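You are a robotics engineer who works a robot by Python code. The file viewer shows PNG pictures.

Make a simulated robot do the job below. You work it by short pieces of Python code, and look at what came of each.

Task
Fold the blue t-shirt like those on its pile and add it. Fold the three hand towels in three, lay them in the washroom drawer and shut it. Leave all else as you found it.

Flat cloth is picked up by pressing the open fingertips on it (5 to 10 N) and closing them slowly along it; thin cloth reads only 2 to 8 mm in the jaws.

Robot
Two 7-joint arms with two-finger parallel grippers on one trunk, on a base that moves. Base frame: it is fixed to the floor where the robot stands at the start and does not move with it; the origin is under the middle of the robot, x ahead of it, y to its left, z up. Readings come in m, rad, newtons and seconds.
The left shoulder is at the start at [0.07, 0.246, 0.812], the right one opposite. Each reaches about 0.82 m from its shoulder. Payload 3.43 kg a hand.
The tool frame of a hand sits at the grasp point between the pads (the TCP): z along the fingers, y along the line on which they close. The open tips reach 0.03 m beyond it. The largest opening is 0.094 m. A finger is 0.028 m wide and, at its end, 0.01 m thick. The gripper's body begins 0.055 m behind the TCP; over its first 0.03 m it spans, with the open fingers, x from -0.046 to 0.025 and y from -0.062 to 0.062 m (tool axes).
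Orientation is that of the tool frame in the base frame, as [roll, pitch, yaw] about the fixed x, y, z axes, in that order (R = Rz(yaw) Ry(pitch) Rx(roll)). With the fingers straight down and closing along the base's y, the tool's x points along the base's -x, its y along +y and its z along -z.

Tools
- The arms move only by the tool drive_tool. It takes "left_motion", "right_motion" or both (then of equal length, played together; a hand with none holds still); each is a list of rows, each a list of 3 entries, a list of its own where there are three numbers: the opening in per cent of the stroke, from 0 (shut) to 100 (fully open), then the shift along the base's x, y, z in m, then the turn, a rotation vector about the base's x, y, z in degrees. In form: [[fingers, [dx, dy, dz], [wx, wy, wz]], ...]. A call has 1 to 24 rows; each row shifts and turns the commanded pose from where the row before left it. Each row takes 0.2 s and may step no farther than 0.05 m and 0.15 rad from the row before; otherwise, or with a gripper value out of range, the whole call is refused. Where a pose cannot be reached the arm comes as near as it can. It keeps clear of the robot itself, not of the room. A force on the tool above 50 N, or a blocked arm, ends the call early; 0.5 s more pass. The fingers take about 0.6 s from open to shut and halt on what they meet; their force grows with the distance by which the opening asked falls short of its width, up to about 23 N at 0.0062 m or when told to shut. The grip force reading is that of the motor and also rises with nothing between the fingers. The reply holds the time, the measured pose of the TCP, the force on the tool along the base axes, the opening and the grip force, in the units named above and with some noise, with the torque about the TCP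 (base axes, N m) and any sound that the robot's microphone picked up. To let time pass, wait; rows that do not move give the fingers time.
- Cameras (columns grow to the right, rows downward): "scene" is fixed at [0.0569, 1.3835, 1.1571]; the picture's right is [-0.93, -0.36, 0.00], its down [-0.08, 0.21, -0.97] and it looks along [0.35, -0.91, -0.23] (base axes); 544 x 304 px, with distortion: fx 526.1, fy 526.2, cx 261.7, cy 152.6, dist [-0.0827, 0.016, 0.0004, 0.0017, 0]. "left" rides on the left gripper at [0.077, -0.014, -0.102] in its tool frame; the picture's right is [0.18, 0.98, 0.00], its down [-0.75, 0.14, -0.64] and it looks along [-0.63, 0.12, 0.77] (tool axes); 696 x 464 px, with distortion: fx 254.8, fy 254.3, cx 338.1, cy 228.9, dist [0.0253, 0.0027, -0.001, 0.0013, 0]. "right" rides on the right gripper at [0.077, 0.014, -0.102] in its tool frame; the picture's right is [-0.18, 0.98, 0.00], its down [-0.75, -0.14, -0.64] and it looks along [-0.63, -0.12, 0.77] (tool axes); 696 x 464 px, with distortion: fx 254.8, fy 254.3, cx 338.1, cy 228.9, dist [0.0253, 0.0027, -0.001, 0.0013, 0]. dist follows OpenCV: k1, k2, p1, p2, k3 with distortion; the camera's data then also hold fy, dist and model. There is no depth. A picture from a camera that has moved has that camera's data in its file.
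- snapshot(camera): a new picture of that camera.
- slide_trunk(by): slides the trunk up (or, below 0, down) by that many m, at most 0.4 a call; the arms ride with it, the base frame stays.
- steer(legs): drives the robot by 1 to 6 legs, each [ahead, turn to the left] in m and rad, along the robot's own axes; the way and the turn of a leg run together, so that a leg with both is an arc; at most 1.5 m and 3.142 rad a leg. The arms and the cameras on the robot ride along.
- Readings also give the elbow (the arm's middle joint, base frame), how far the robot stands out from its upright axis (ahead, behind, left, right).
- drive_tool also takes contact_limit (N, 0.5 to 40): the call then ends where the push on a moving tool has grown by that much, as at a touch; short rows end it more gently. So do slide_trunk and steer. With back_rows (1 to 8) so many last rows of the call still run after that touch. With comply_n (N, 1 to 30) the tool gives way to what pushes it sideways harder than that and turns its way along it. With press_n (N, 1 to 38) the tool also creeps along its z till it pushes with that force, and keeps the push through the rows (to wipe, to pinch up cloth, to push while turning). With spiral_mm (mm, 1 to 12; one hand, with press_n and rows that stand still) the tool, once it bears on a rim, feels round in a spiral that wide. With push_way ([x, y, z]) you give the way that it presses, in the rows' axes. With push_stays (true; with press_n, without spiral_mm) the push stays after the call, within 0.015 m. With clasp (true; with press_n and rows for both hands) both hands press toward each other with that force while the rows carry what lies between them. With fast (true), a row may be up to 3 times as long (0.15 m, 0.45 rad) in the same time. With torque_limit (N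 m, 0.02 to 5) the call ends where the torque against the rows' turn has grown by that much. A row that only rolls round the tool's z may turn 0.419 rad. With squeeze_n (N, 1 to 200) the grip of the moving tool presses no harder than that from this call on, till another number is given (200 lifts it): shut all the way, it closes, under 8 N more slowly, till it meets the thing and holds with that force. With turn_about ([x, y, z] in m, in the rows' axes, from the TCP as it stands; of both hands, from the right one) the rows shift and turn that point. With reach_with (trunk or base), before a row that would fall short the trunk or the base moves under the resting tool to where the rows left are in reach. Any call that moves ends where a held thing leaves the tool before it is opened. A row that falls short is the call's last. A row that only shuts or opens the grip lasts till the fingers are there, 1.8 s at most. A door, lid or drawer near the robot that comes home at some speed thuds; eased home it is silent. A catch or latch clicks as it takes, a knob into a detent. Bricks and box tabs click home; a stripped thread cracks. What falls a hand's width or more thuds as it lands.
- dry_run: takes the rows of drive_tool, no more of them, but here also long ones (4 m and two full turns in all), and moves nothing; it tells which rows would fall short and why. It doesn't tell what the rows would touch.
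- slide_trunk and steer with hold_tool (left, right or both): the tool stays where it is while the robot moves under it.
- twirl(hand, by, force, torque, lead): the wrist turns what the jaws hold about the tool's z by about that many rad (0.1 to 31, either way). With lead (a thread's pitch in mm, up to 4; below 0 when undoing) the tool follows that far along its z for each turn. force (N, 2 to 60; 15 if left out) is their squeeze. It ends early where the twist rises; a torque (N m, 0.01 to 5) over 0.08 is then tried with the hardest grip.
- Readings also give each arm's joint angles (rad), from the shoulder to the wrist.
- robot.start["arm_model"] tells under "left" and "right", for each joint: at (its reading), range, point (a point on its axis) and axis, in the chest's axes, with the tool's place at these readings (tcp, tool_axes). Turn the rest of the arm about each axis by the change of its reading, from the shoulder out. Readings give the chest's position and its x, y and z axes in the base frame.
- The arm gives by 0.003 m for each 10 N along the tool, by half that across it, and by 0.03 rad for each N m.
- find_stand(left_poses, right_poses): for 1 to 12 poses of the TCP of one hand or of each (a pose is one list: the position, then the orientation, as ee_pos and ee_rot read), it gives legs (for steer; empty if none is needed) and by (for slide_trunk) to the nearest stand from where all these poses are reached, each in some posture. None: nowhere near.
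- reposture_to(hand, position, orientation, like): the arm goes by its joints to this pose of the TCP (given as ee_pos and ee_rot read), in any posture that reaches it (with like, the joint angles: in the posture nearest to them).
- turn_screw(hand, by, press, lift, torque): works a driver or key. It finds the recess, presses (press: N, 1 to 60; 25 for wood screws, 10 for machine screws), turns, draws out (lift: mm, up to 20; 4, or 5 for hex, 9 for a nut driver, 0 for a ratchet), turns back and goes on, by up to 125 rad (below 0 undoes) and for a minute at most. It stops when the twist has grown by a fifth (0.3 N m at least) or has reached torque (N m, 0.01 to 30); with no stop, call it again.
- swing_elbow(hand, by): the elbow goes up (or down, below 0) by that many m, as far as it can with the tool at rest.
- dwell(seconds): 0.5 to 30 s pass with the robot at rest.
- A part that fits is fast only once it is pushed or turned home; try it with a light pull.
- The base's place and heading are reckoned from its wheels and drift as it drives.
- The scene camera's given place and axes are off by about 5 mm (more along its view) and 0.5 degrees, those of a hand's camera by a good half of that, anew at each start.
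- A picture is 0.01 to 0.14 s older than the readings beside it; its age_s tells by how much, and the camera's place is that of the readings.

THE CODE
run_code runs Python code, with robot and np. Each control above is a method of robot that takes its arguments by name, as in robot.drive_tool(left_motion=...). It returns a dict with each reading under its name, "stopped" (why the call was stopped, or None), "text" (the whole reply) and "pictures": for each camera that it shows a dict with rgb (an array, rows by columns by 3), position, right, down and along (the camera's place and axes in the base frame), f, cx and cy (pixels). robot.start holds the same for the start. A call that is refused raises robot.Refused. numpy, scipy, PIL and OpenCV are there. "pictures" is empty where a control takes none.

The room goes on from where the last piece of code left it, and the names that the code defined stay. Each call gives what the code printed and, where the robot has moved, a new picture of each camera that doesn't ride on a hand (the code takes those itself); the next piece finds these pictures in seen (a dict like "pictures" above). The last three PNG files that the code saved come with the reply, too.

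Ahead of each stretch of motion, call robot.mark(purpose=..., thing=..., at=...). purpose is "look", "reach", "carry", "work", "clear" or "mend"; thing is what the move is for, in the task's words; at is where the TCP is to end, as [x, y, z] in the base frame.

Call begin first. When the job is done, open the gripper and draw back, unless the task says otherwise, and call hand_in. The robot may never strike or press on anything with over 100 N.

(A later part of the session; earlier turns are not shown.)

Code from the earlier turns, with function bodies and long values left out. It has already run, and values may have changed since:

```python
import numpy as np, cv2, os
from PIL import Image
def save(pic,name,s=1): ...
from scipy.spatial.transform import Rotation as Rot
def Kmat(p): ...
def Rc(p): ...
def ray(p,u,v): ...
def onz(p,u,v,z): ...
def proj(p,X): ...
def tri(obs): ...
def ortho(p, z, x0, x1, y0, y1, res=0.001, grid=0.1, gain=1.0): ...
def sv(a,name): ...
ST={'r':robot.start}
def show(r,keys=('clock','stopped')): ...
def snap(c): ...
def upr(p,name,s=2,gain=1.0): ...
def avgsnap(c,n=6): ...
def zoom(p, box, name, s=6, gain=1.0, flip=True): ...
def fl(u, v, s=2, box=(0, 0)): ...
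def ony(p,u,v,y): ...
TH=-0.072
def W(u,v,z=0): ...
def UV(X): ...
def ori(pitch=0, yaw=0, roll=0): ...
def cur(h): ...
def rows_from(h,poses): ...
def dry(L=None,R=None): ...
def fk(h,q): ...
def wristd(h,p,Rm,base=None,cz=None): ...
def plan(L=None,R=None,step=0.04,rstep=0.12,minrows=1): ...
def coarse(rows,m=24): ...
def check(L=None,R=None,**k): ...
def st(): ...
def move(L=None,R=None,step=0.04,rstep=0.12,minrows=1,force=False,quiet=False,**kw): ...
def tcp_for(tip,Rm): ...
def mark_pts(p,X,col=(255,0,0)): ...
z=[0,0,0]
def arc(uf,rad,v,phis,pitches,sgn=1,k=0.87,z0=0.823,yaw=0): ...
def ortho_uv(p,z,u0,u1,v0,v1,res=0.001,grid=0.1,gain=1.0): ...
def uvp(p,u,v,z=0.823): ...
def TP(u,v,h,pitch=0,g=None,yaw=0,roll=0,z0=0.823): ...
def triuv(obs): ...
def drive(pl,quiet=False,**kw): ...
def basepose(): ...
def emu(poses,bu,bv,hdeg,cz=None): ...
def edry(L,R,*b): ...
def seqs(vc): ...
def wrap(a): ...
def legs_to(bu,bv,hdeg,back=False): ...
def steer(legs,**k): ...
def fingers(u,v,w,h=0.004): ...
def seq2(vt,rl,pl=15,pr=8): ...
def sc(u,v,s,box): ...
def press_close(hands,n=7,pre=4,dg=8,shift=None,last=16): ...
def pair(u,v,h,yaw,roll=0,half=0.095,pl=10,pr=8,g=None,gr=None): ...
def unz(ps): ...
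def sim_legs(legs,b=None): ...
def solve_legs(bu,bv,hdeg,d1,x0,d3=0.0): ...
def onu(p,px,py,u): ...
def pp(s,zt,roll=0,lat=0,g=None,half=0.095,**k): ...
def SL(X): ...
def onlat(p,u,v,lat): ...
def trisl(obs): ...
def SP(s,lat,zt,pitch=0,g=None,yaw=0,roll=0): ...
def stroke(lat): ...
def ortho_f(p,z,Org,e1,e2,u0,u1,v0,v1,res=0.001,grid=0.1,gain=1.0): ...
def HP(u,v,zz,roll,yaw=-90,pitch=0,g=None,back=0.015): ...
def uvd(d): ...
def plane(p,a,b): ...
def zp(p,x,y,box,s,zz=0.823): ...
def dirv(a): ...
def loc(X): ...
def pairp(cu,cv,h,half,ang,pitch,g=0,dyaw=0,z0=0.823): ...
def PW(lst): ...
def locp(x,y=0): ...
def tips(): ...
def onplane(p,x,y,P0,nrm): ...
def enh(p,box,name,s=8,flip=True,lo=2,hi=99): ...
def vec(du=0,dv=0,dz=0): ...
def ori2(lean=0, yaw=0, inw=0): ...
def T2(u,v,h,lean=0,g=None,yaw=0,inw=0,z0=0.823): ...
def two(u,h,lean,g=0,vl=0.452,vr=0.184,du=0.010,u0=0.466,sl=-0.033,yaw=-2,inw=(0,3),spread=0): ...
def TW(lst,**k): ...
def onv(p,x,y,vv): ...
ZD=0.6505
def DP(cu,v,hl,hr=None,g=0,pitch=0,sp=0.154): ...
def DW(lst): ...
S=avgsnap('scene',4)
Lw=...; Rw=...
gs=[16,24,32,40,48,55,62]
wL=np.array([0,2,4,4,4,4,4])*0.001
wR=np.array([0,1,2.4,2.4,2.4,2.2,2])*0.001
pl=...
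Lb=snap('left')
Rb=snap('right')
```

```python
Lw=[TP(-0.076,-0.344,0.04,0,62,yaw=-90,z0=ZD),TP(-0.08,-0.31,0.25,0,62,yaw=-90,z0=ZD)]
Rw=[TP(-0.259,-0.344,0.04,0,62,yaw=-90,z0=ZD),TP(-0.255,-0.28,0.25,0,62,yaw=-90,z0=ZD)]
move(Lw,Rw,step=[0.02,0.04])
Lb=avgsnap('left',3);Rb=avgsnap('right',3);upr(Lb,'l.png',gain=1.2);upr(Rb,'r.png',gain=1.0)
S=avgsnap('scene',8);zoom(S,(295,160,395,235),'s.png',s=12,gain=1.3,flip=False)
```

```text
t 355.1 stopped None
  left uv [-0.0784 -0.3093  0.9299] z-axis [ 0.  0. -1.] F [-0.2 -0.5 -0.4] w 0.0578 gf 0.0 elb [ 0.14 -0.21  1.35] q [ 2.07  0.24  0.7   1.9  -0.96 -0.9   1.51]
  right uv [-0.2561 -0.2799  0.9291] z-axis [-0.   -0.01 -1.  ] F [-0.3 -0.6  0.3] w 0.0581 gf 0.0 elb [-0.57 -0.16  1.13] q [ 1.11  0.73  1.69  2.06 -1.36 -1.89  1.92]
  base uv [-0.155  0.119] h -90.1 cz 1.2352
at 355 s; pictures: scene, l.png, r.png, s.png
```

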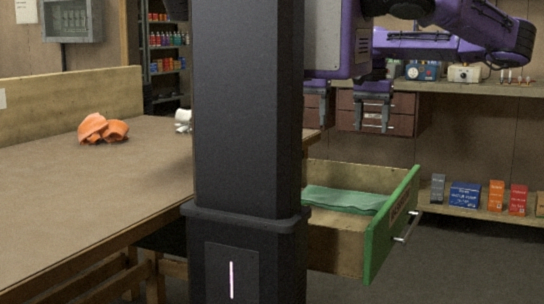

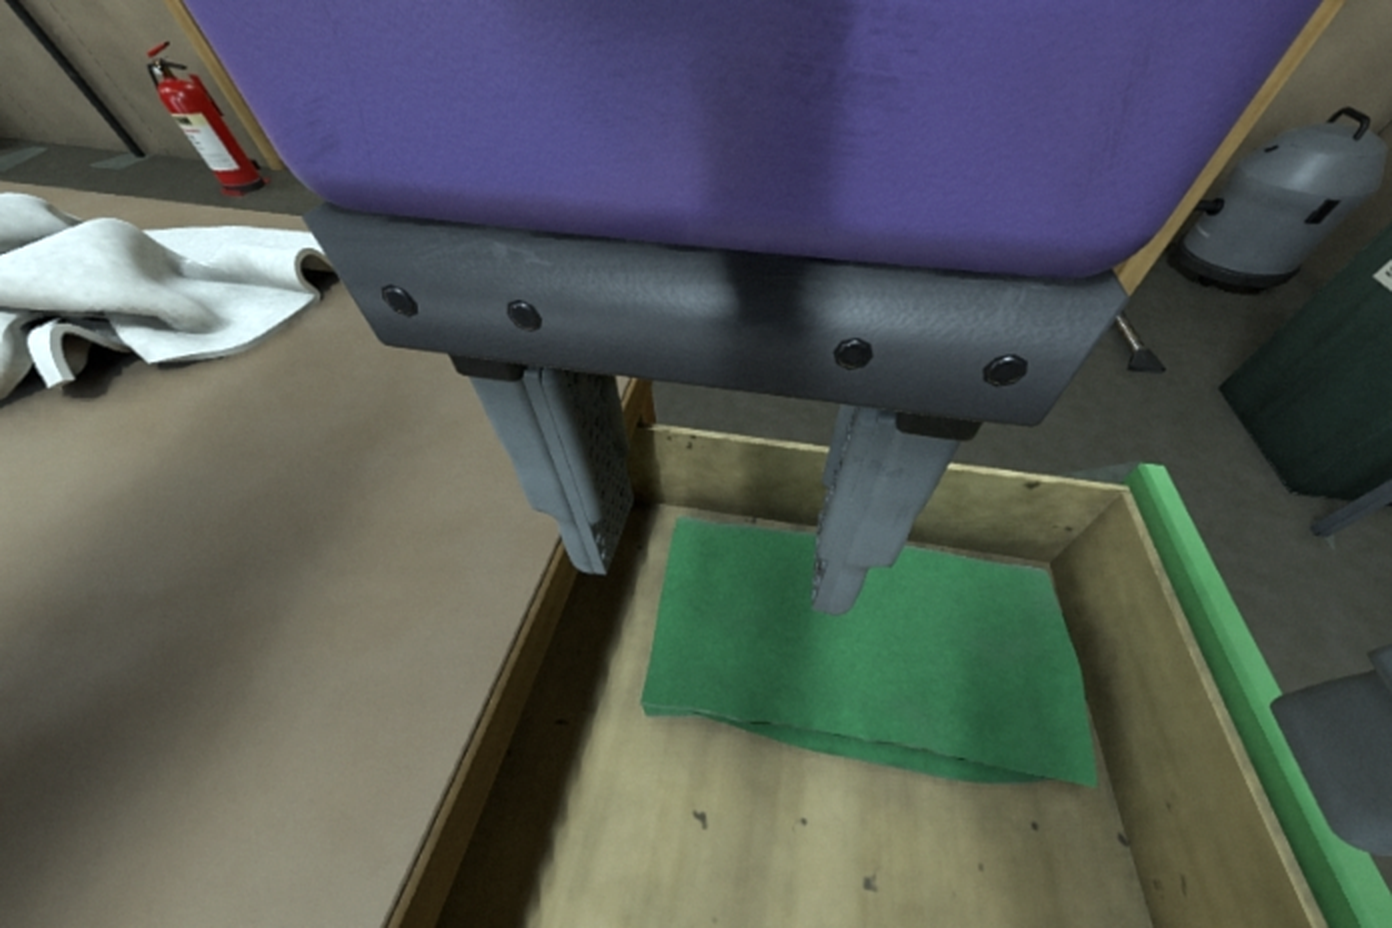

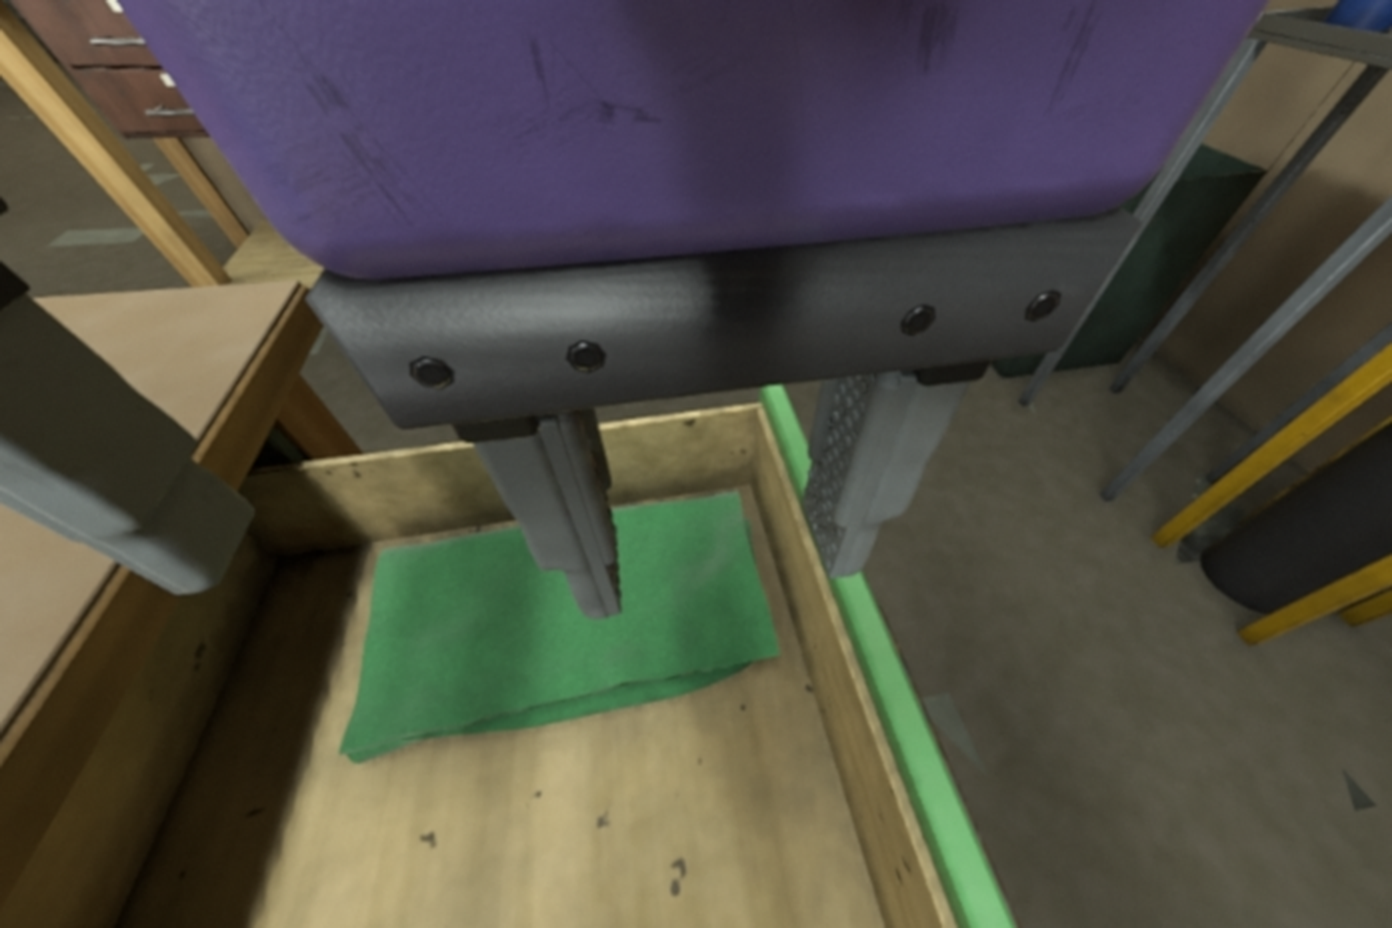

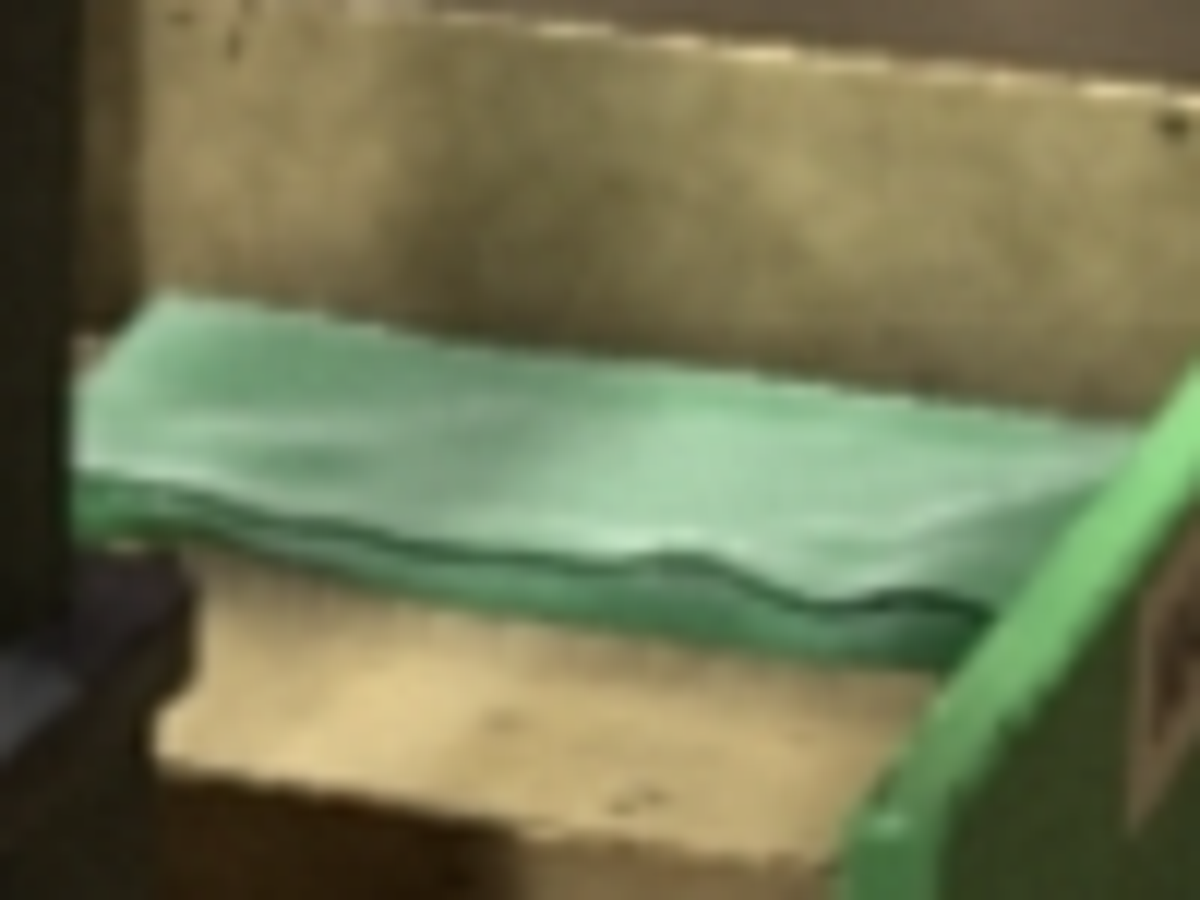

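```python
print('green',[triuv([(Lb,*fl(*a)),(Rb,*fl(*b_))])[0] for a,b_ in [((678,518),(380,549)),((1047,569),(738,492)),((1096,785),(779,655)),((642,703),(340,750))]],uvp(Lb,930,775,0.656))
print('far wall',uvp(Lb,1052,563,0.651),uvp(Rb,754,484,0.651),'back',uvp(Rb,275,555,0.651))
robot.mark(purpose='reach',thing='white hand towel',at=[float(x) for x in W(0.36,-0.47,0.88)])
Lw=[TP(0.05,-0.35,0.15,4,62,yaw=-82),TP(0.36,-0.43,0.19,14,62,yaw=-62)]
move(Lw,None)
Lb=avgsnap('left',4);upr(Lb,'l.png',gain=1.0)
```

```text
green [array([-0.0167, -0.471 ,  0.6671]), array([-0.3161, -0.4774,  0.6644]), array([-0.3134, -0.3292,  0.6601]), array([-0.028 , -0.3209,  0.669 ])] [-0.217 -0.318]
far wall [-0.331 -0.496] [-0.335 -0.491] back [ 0.076 -0.493]
t 358.2 stopped None
  left uv [ 0.3564 -0.4239  1.0422] z-axis [ 0.11 -0.21 -0.97] F [ 0.  -0.2 -0.8] w 0.0578 gf 0.0 elb [ 0.34 -0.07  1.34] q [ 2.48  1.06  0.29  1.52 -0.96 -1.17  0.99]
  right uv [-0.2569 -0.2798  0.9287] z-axis [ 0. -0. -1.] F [-0.1 -0.7  0.1] w 0.0581 gf 0.2 elb [-0.57 -0.16  1.14] q [ 1.11  0.73  1.69  2.05 -1.36 -1.89  1.92]
  base uv [-0.155  0.118] h -90.1 cz 1.2358
at 358 s; pictures: scene, l.png
```

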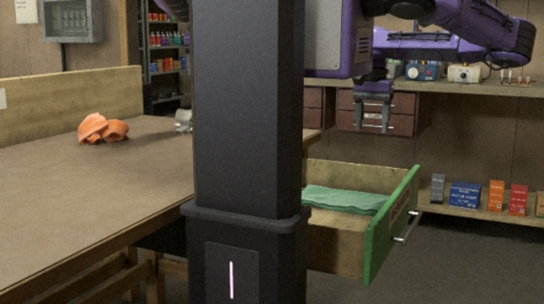

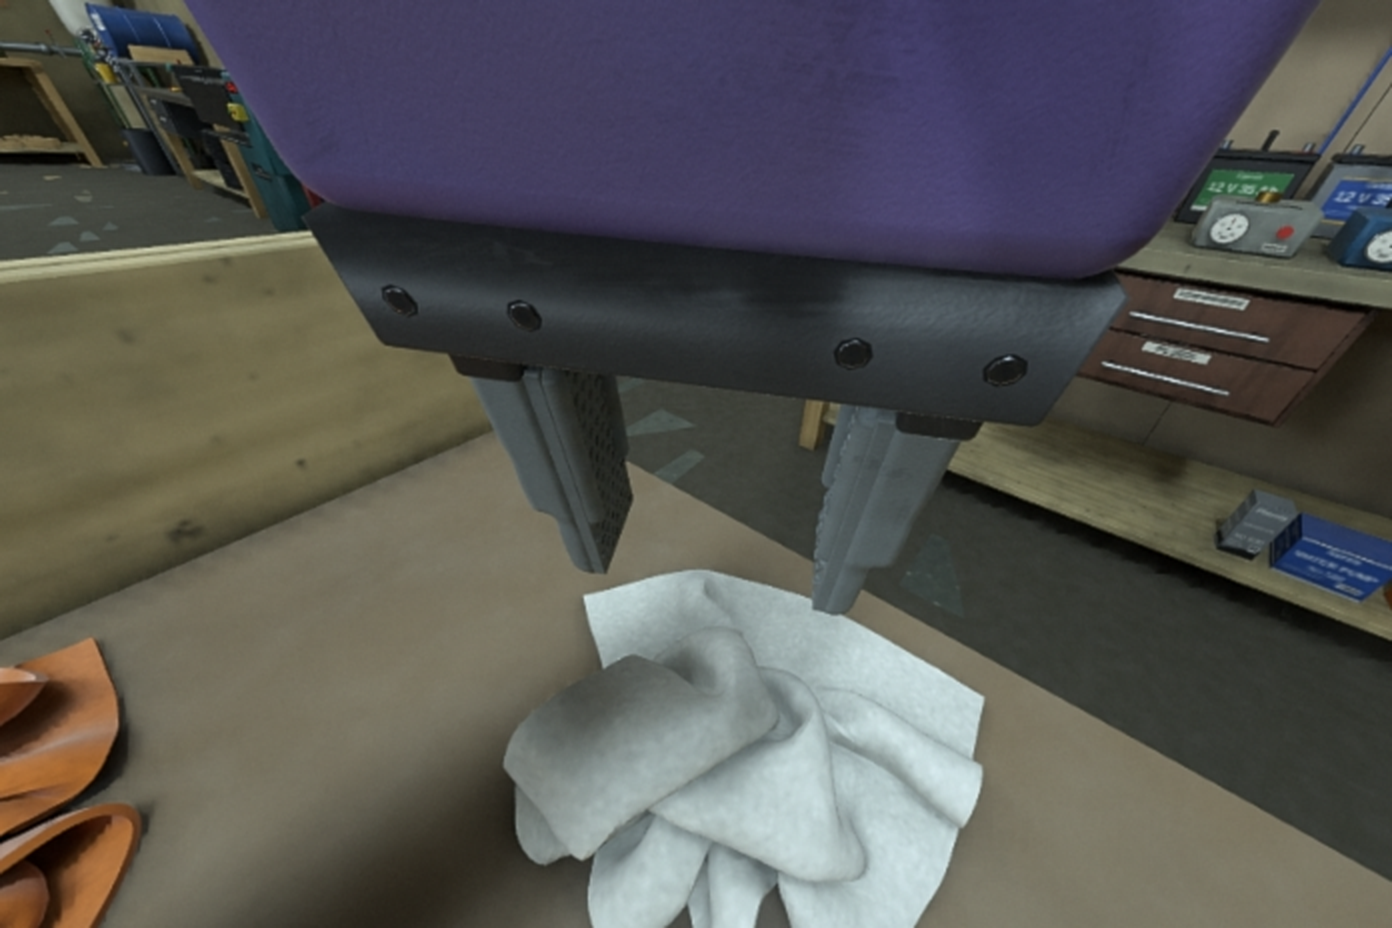

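```python
Lw0=Lb
print('W1',uvp(Lb,584,595),'W2',uvp(Lb,984,697),'hem',uvp(Lb,700,570),uvp(Lb,850,620),'orange corner',uvp(Lb,92,638,0.824),uvp(Lb,120,710,0.824),uvp(Lb,20,662,0.824))
for zz in (0.83,0.86,0.89): print(zz,uvp(Lb,760,770,zz),uvp(Lb,620,750,zz),uvp(Lb,790,685,zz))
Image.fromarray(np.array(ortho_uv(Lb,0.83,0.2,0.62,-0.65,-0.25,0.0005,0.05,1.0))).save('l.png')
b=basepose();bu,bv=UV(b[:2])[:2]
print(check([TP(0.375,-0.465,0.08,14,100,yaw=-62),TP(0.375,-0.465,0.0,14,100,yaw=-62),TP(0.30,-0.36,0.0,8,100,yaw=-58),TP(0.25,-0.22,0.0,4,100,yaw=-50)],None))
```

```text
W1 [ 0.513 -0.487] W2 [ 0.261 -0.595] hem [ 0.464 -0.56 ] [ 0.352 -0.594] orange corner [ 0.718 -0.273] [ 0.645 -0.272] [ 0.725 -0.246]
0.83 [ 0.345 -0.466] [ 0.41  -0.426] [ 0.358 -0.519]
0.86 [ 0.34  -0.454] [ 0.398 -0.418] [ 0.351 -0.501]
0.89 [ 0.335 -0.441] [ 0.387 -0.409] [ 0.345 -0.483]
every row is in reach
at 358 s; pictures: scene, l.png
```

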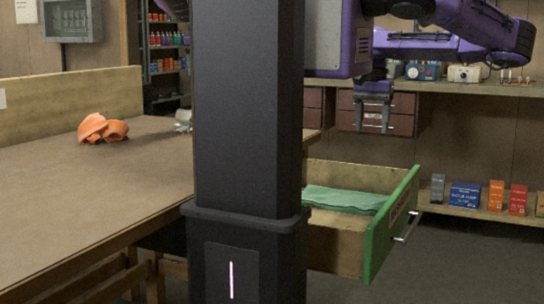

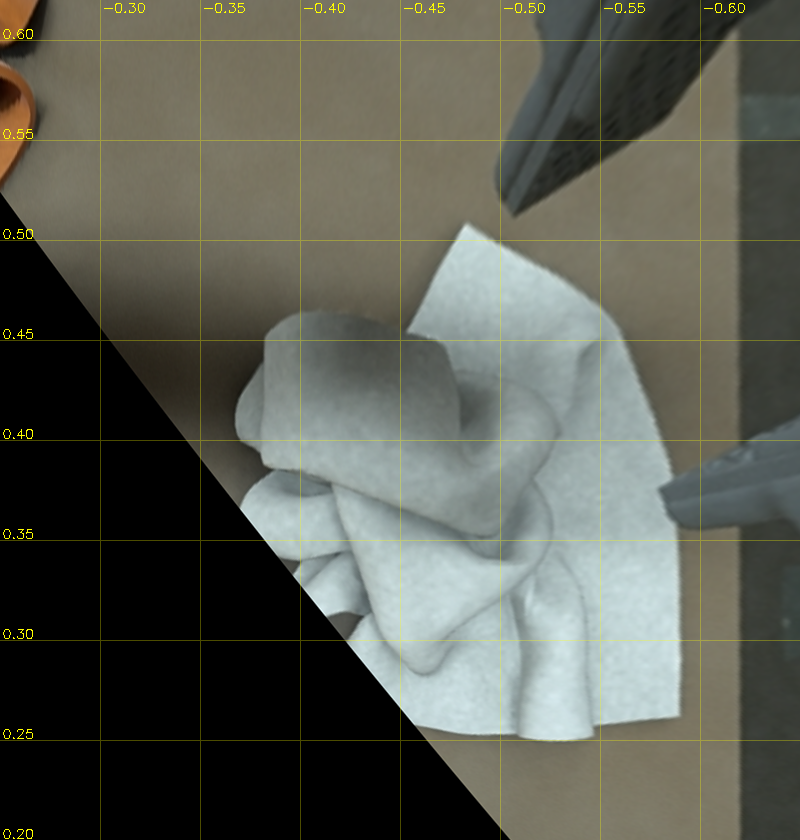

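```python
path=[TP(0.315,-0.37,0.0,8,100,yaw=-58),TP(0.27,-0.24,0.0,2,100,yaw=-48),TP(0.25,-0.09,0.0,0,100,yaw=-38)]
print(check([TP(0.362,-0.445,0.0,10,100,yaw=-62)]+path,None))
move([TP(0.362,-0.443,0.10,12,100,yaw=-62),TP(0.362,-0.445,0.03,10,100,yaw=-62)],None,step=[0.035,0.025],quiet=True)
for i in range(3):
    r=drive({'left':[[100,z,z]]*4},quiet=True,press_n=5,push_way=[0,0,-1],push_stays=True)
    if r['left_ft_force'][2]>3: break
st()
Lb=snap('left');upr(Lb,'l.png',gain=1.0)
```

```text
every row is in reach
t 362.0 stopped None
  left uv [ 0.3594 -0.4411  0.881 ] z-axis [ 0.09 -0.15 -0.98] F [-0.2  0.2  3.6] w 0.0939 gf 0.1 elb [ 0.31 -0.14  1.27] q [ 1.87  0.89  0.46  1.19 -0.85 -0.85  0.76]
  right uv [-0.2569 -0.2795  0.9288] z-axis [ 0. -0. -1.] F [ 0.  -0.4 -0.1] w 0.0581 gf 0.1 elb [-0.57 -0.16  1.14] q [ 1.11  0.73  1.69  2.05 -1.36 -1.89  1.92]
  base uv [-0.155  0.118] h -90.1 cz 1.2355
at 362 s; pictures: scene, l.png
```

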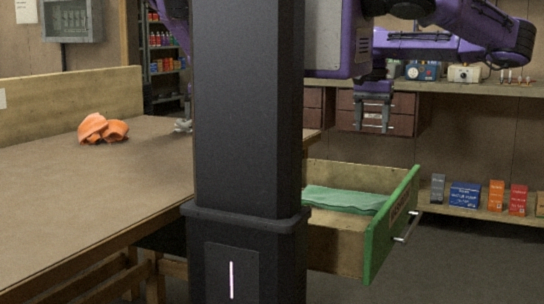

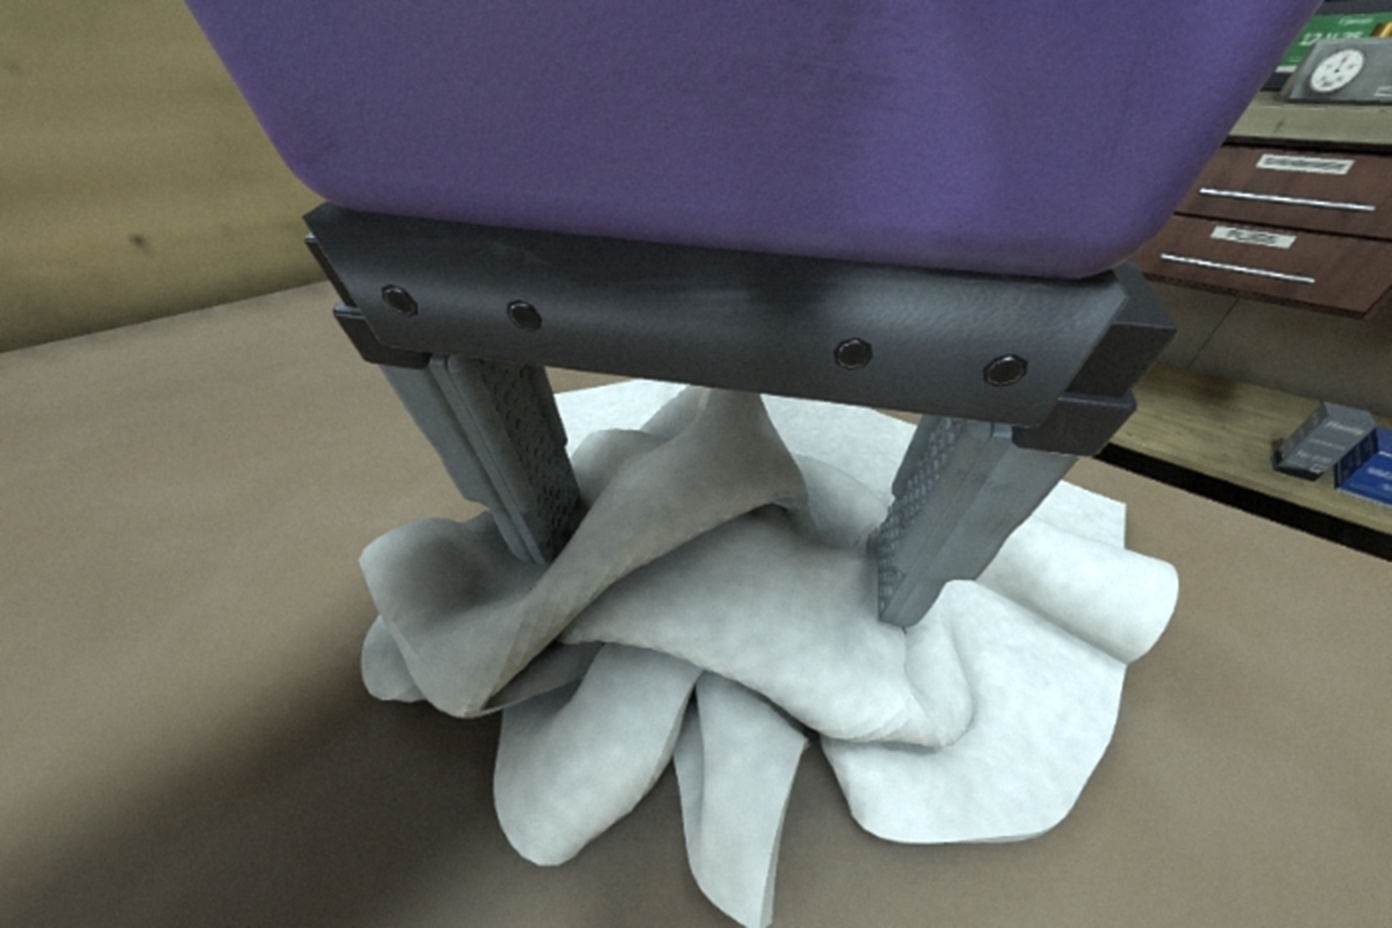

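```python
robot.mark(purpose='carry',thing='white hand towel',at=[float(x) for x in W(0.25,-0.09,0.88)])
h0=cur('left')[0][2]+0.03*cur('left')[1][2,2]-0.823;print(h0)
path=[TP(0.322,-0.37,h0,8,100,yaw=-58),TP(0.275,-0.24,h0,3,100,yaw=-48),TP(0.25,-0.09,h0,0,100,yaw=-38)]
r=move(path,None,step=0.024,press_n=4,push_way=[0,0,-1])
Lb=snap('left');upr(Lb,'l.png',gain=1.0)
```

```text
0.0284640837195963
t 365.8 stopped None
  left uv [ 0.2503 -0.0908  0.878 ] z-axis [-0.  0. -1.] F [ 0.5 -1.8  4. ] w 0.0935 gf 0.0 elb [ 0.33 -0.03  1.39] q [ 2.8   0.88 -0.79  2.46 -2.08 -0.4   2.13]
  right uv [-0.2568 -0.2796  0.9287] z-axis [ 0. -0. -1.] F [-0.1 -0.6  0.1] w 0.0581 gf 0.0 elb [-0.57 -0.16  1.14] q [ 1.11  0.74  1.69  2.05 -1.36 -1.89  1.92]
  base uv [-0.155  0.118] h -90.1 cz 1.2355
at 366 s; pictures: scene, l.png
```

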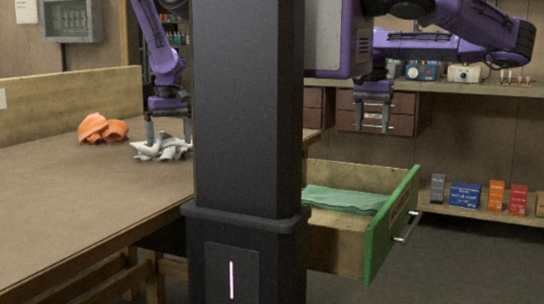

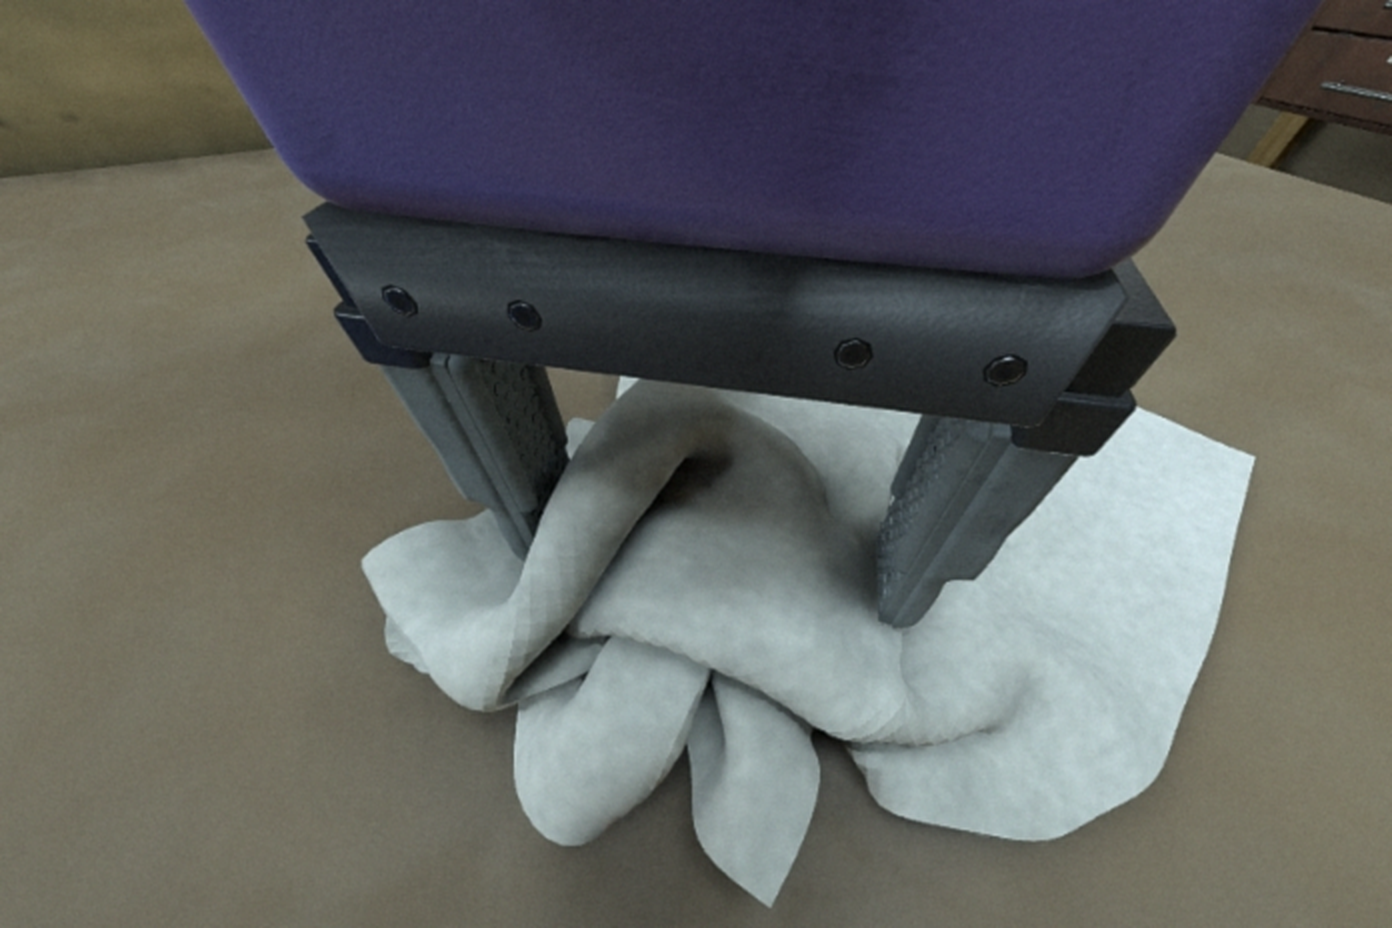

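```python
W2=uvp(Lb,1255,457);print('W2',W2,uvp(Lb,1137,409),uvp(Lb,1222,605),'W1 side',uvp(Lb,618,380),uvp(Lb,572,420))
b=basepose();bu,bv=UV(b[:2])[:2]
for bvv,hd in ((0.24,-40),(0.24,-50),(0.2,-45)):
    Lw=[TP(0.36,-0.12,0.17,0,45,yaw=hd-45),TP(0.35,-0.14,0.0,0,45,yaw=-50-90)]
    Rw=[TP(0.17,-0.29,0.17,0,45,yaw=hd+45),TP(0.2,-0.27,0.0,0,45,yaw=-58+90)]
    print(bvv,hd,edry(Lw,Rw,bu,bvv,hd)[:400])
```

```text
W2 [ 0.202 -0.31 ] [ 0.241 -0.296] [ 0.17  -0.235] W1 side [ 0.364 -0.101] [ 0.349 -0.073]
0.24 -40 left hand would fall short: row 2 (row 2: the arm is stretched; short by 0.005 m and 0.017 rad; the last pose is in reach with the trunk moved by -0.05 m)
0.24 -50 every row is in reach
0.2 -45 every row is in reach
at 366 s; pictures: scene
```

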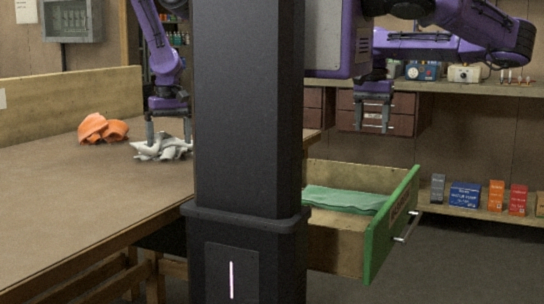

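```python
robot.mark(purpose='reach',thing='white hand towel',at=[float(x) for x in W(0.37,-0.14,0.853)])
Lw=[TP(0.255,-0.092,0.09,0,80,yaw=-42),TP(0.34,-0.15,0.17,0,45,yaw=-70)]
Rw=[TP(-0.25,-0.30,0.13,0,55,yaw=-80),TP(-0.23,-0.37,0.17,0,45,yaw=-48)]
move(Lw,Rw,step=0.035)
Lb=snap('left');upr(Lb,'l.png',gain=1.0)
```

```text
Traceback (most recent call last):
  File "code126", line 4, in <module>
    move(Lw,Rw,step=0.035)
    ~~~~^^^^^^^^^^^^^^^^^^
  File "code11", line 64, in move
    if not t.startswith('every row is in reach'): raise RuntimeError(t)
                                                  ^^^^^^^^^^^^^^^^^^^^^
RuntimeError: left hand would fall short: row 1, 2, 3 (row 1: joint 4 at its end (1 is at the shoulder); short by 0.008 m and 0.0 rad; another posture of the arm reaches the last pose; with reach_with the robot looks for a place from which the rows are in reach)
at 366 s; pictures: scene
```

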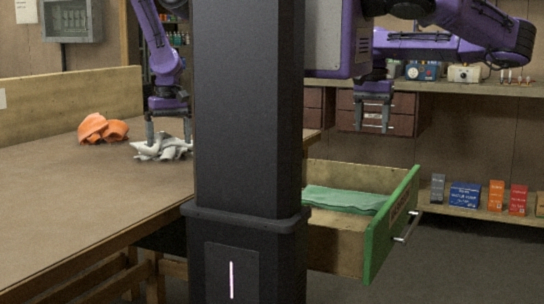

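```python
for lw in ([TP(0.256,-0.096,0.085,-13,85,yaw=-42),TP(0.34,-0.16,0.17,-6,45,yaw=-70)],[TP(0.26,-0.10,0.085,-18,85,yaw=-42),TP(0.35,-0.17,0.17,-8,45,yaw=-70)]):
    t=check(lw,Rw,step=0.035);print(t[:300])
    if t.startswith('every'): break
move(lw,Rw,step=0.035)
Lb=snap('left');upr(Lb,'l.png',gain=1.0)
```

```text
every row is in reach
t 368.3 stopped None
  left uv [ 0.3408 -0.1621  1.022 ] z-axis [-0.04  0.1  -0.99] F [ 0.8 -0.4  0.2] w 0.0422 gf 0.0 elb [ 0.1  -0.16  1.44] q [ 2.4  -0.06 -0.96  2.18 -2.56  0.95  1.75]
  right uv [-0.2296 -0.3708  1.0233] z-axis [-0.    0.01 -1.  ] F [-0.2 -0.4  0. ] w 0.0441 gf 0.0 elb [-0.52 -0.21  1.16] q [ 1.26  0.52  1.86  1.72 -1.05 -2.16  1.16]
  base uv [-0.155  0.118] h -90.1 cz 1.2363
at 368 s; pictures: scene, l.png
```

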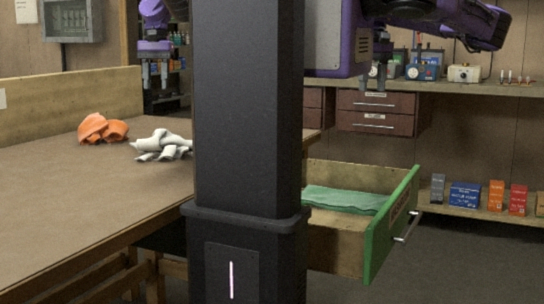

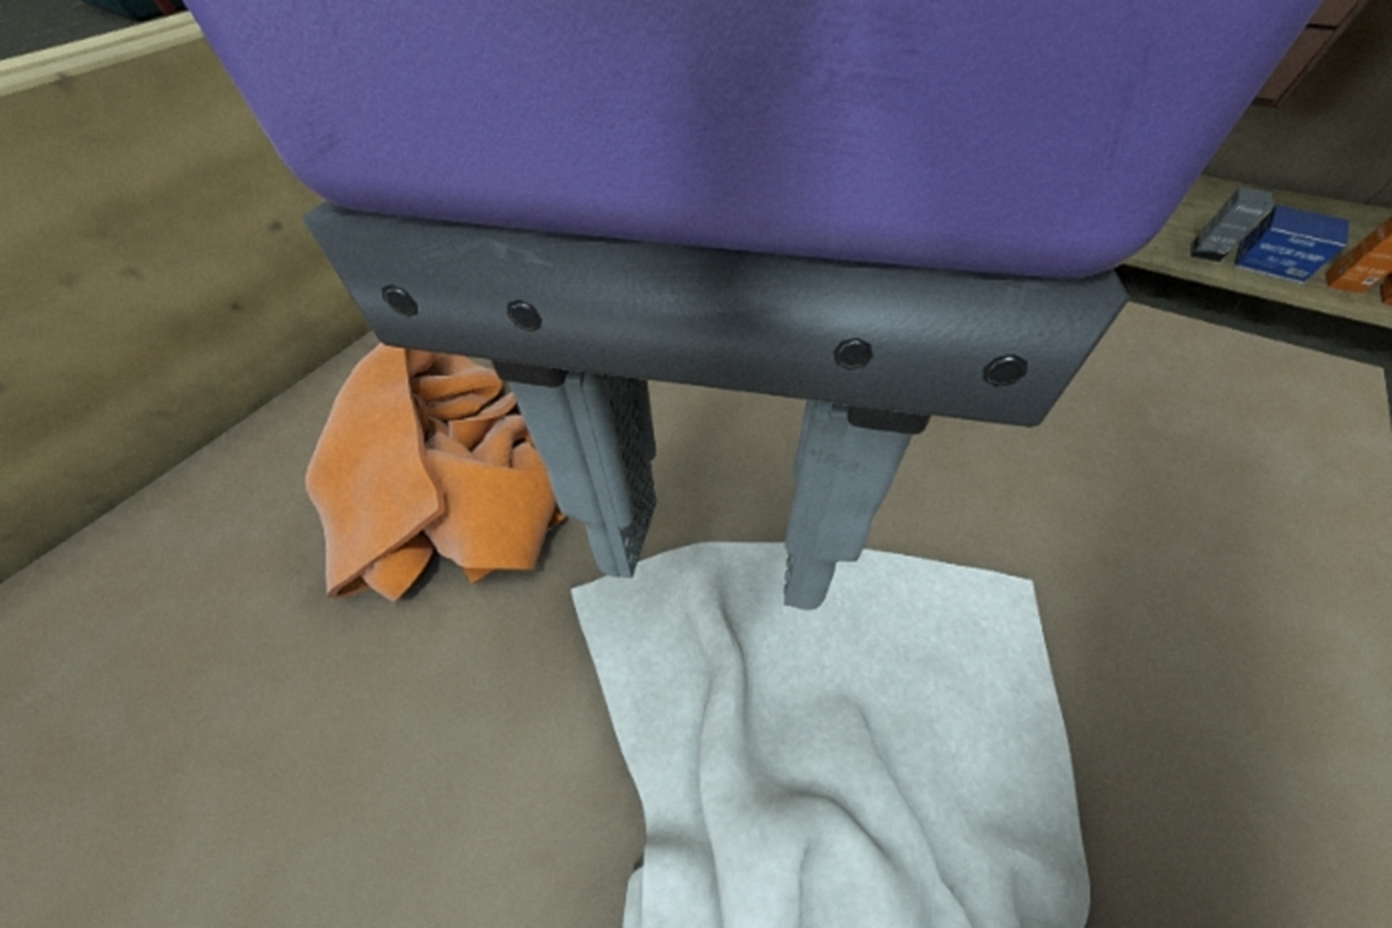

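```python
Lo1=Lb
W1=uvp(Lb,571,589);W2=uvp(Lb,1032,579)
s1=uvp(Lb,605,700);s2=uvp(Lb,1058,700);h1=uvp(Lb,640,566);h2=uvp(Lb,940,562)
ang=lambda a,b:np.degrees(np.arctan2(*(b-a)[::-1]))
print(W1,W2,'side1',ang(W1,s1),'hem1',ang(W1,h1),'side2',ang(W2,s2),'hem2',ang(W2,h2),np.linalg.norm(W1-W2))
def pin2(C,side,hem,d=0.035,l=0.016): return C+d*dirv(side)+l*dirv(hem)
a1=ang(W1,s1);a2=ang(W2,s2)
p1=pin2(W1,a1,a1+90);p2=pin2(W2,a2,a2-90);print(p1,p2)
b=basepose();bu,bv=UV(b[:2])[:2]
for bvv,hd in ((0.22,-48),(0.22,-55),(0.20,-50)):
    Rw=[TP(*p2,0.12,0,45,yaw=hd+60),TP(*p2,0.0,0,45,yaw=a2-90)]
    Lw=[TP(*p1,0.12,0,45,yaw=a1-180-70),TP(*p1,0.0,0,45,yaw=a1+90)]
    print(bvv,hd,edry(Lw,Rw,bu,bvv,hd)[:400])
    B_=W(bu,bvv)[:2]
    print([wristd(h,q[0],q[1],base=[B_[0],B_[1],TH+np.radians(hd)]) for h,q in (('left',Lw[1]),('right',Rw[1]))])
```

```text
[ 0.446 -0.157] [ 0.2   -0.309] side1 145.8640599220877 hem1 -130.46222749209338 side2 111.80140948635184 hem2 19.093492000485632 0.28917122955093577
[ 0.40805167 -0.1506028 ] [ 0.20185695 -0.27056106]
0.22 -48 every row is in reach
[0.617, 0.595]
0.22 -55 every row is in reach
[0.588, 0.624]
0.2 -50 every row is in reach
[0.593, 0.594]
at 368 s; pictures: scene
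```

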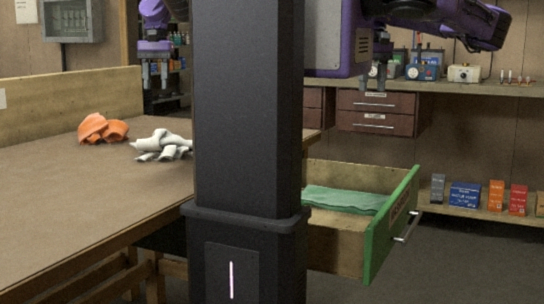

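```python
steer([[-0.097,0],[0,float(np.radians(39.6))]])
hv=TP(p1[0]-0.01,p1[1]+0.015,0.085,0,45,yaw=a1+90)
try:
    r=robot.reposture_to(hand='left',position=[float(x) for x in hv[0]],orientation=[float(x) for x in Rot.from_matrix(hv[1]).as_euler('xyz')],like=[1.7,0.2,0.9,0.9,-0.8,-1.3,-0.4]);ST['r']=r;st()
except robot.Refused as e: print('REF',e)
Lb=snap('left');upr(Lb,'l.png',gain=1.0)
```

```text
t 371.5 stopped None
  left uv [0.4056 0.3085 1.0222] z-axis [-0.09  0.06 -0.99] F [ 0.3 -0.1  0. ] w 0.0422 gf 0.0 elb [0.22 0.16 1.44] q [ 2.4  -0.06 -0.96  2.18 -2.56  0.95  1.75]
  right uv [ 0.0955 -0.2145  1.0235] z-axis [-0.  0. -1.] F [ 0.3 -0.6  0.1] w 0.0441 gf 0.1 elb [-0.23 -0.27  1.16] q [ 1.27  0.52  1.86  1.72 -1.06 -2.16  1.16]
  base uv [-0.153  0.212] h -50.5 cz 1.2362
t 374.4 stopped None
  left uv [ 0.3981 -0.1351  0.9374] z-axis [ 0. -0. -1.] F [ 0.4 -0.5 -0.9] w 0.0422 gf 0.1 elb [0.31 0.15 1.29] q [ 1.84  0.33  0.67  1.12 -0.57 -1.19 -0.48]
  right uv [ 0.0957 -0.2142  1.0235] z-axis [-0.  0. -1.] F [ 0.1 -0.7 -0.1] w 0.0441 gf 0.2 elb [-0.23 -0.27  1.16] q [ 1.26  0.52  1.86  1.72 -1.06 -2.16  1.16]
  base uv [-0.153  0.212] h -50.5 cz 1.2369
at 374 s; pictures: scene, l.png
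```

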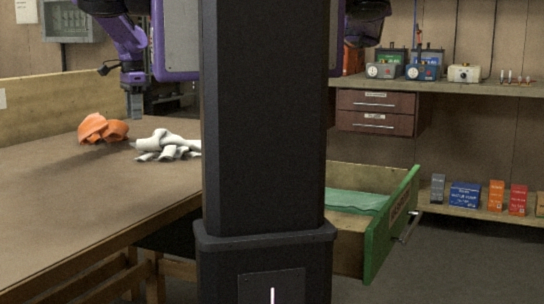

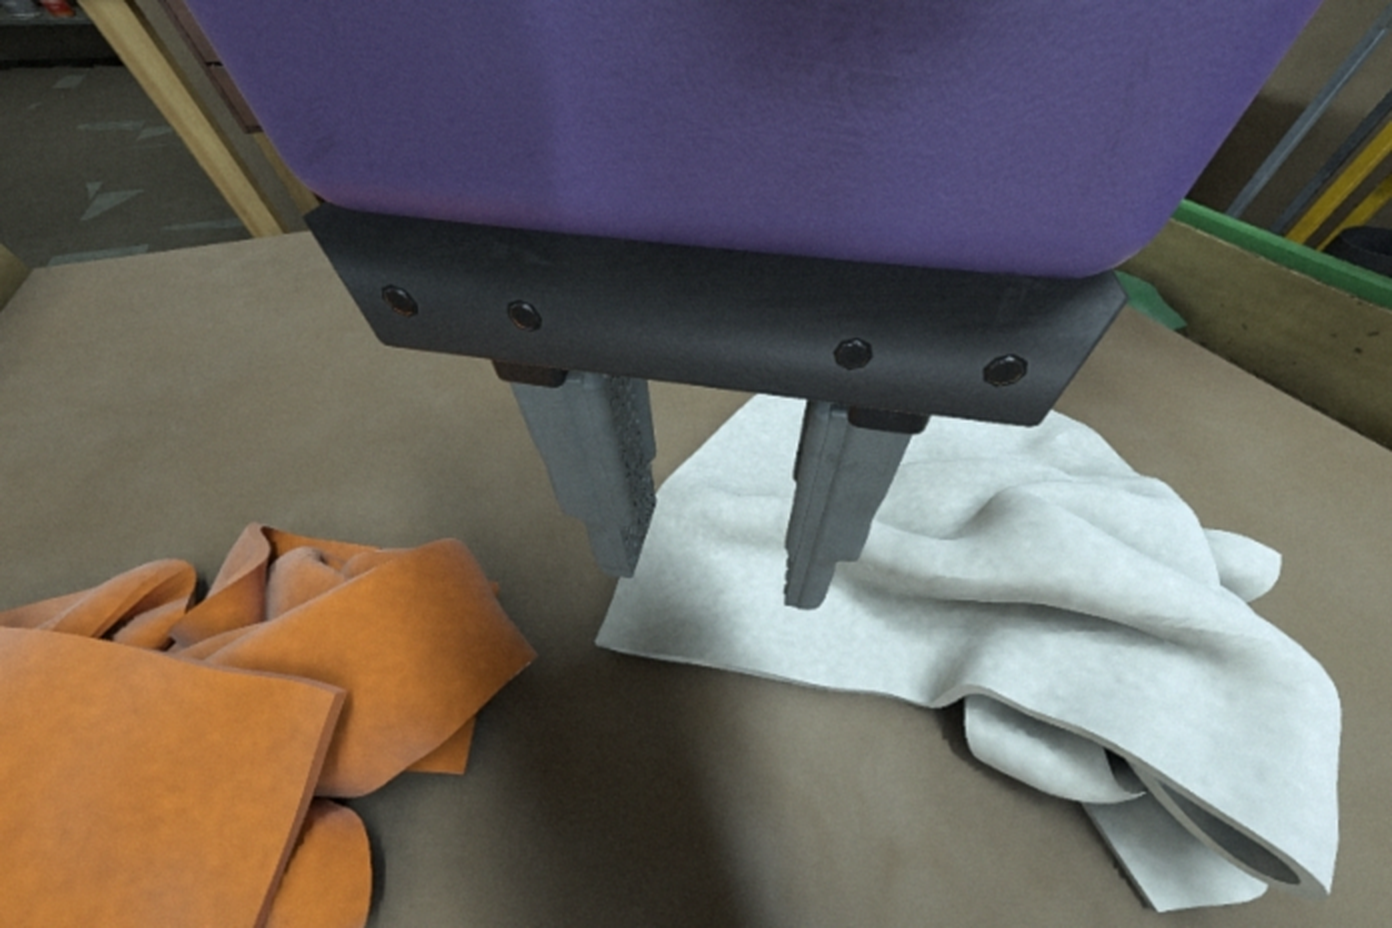

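```python
Lo2=avgsnap('left',4)
W1n=uvp(Lb,595,642);print(W1n,W1,ang(W1n,uvp(Lb,760,676)))
p1=pin2(W1n,a1,a1+90)
Lw=[TP(*p1,0.06,0,45,yaw=a1+90),TP(*p1,0.008,0,45,yaw=a1+90)]
Rw=[TP(p2[0]-0.01,p2[1]+0.005,0.07,0,45,yaw=a2-90-12),TP(*p2,0.008,0,45,yaw=a2-90)]
move(Lw,Rw,step=[0.035,0.022],rstep=0.145)
Lb=snap('left');Rb=snap('right');upr(Lb,'l.png',gain=1.0);upr(Rb,'r.png',gain=1.0)
```

```text
[ 0.441 -0.161] [ 0.446 -0.157] 144.74364128703715
t 376.6 stopped None
  left uv [ 0.403  -0.155   0.8612] z-axis [-0. -0. -1.] F [ 0.2 -0.1  0. ] w 0.0422 gf 0.1 elb [0.29 0.12 1.22] q [ 1.58  0.2   0.7   0.8  -0.55 -1.17 -0.58]
  right uv [ 0.201  -0.2709  0.8614] z-axis [-0.  0. -1.] F [ 0.1 -0.8  0. ] w 0.0441 gf 0.0 elb [-0.12 -0.19  1.11] q [ 1.1   0.03  1.89  0.77 -1.58 -1.72 -0.03]
  base uv [-0.153  0.212] h -50.5 cz 1.2355
at 377 s; pictures: scene, l.png, r.png
```

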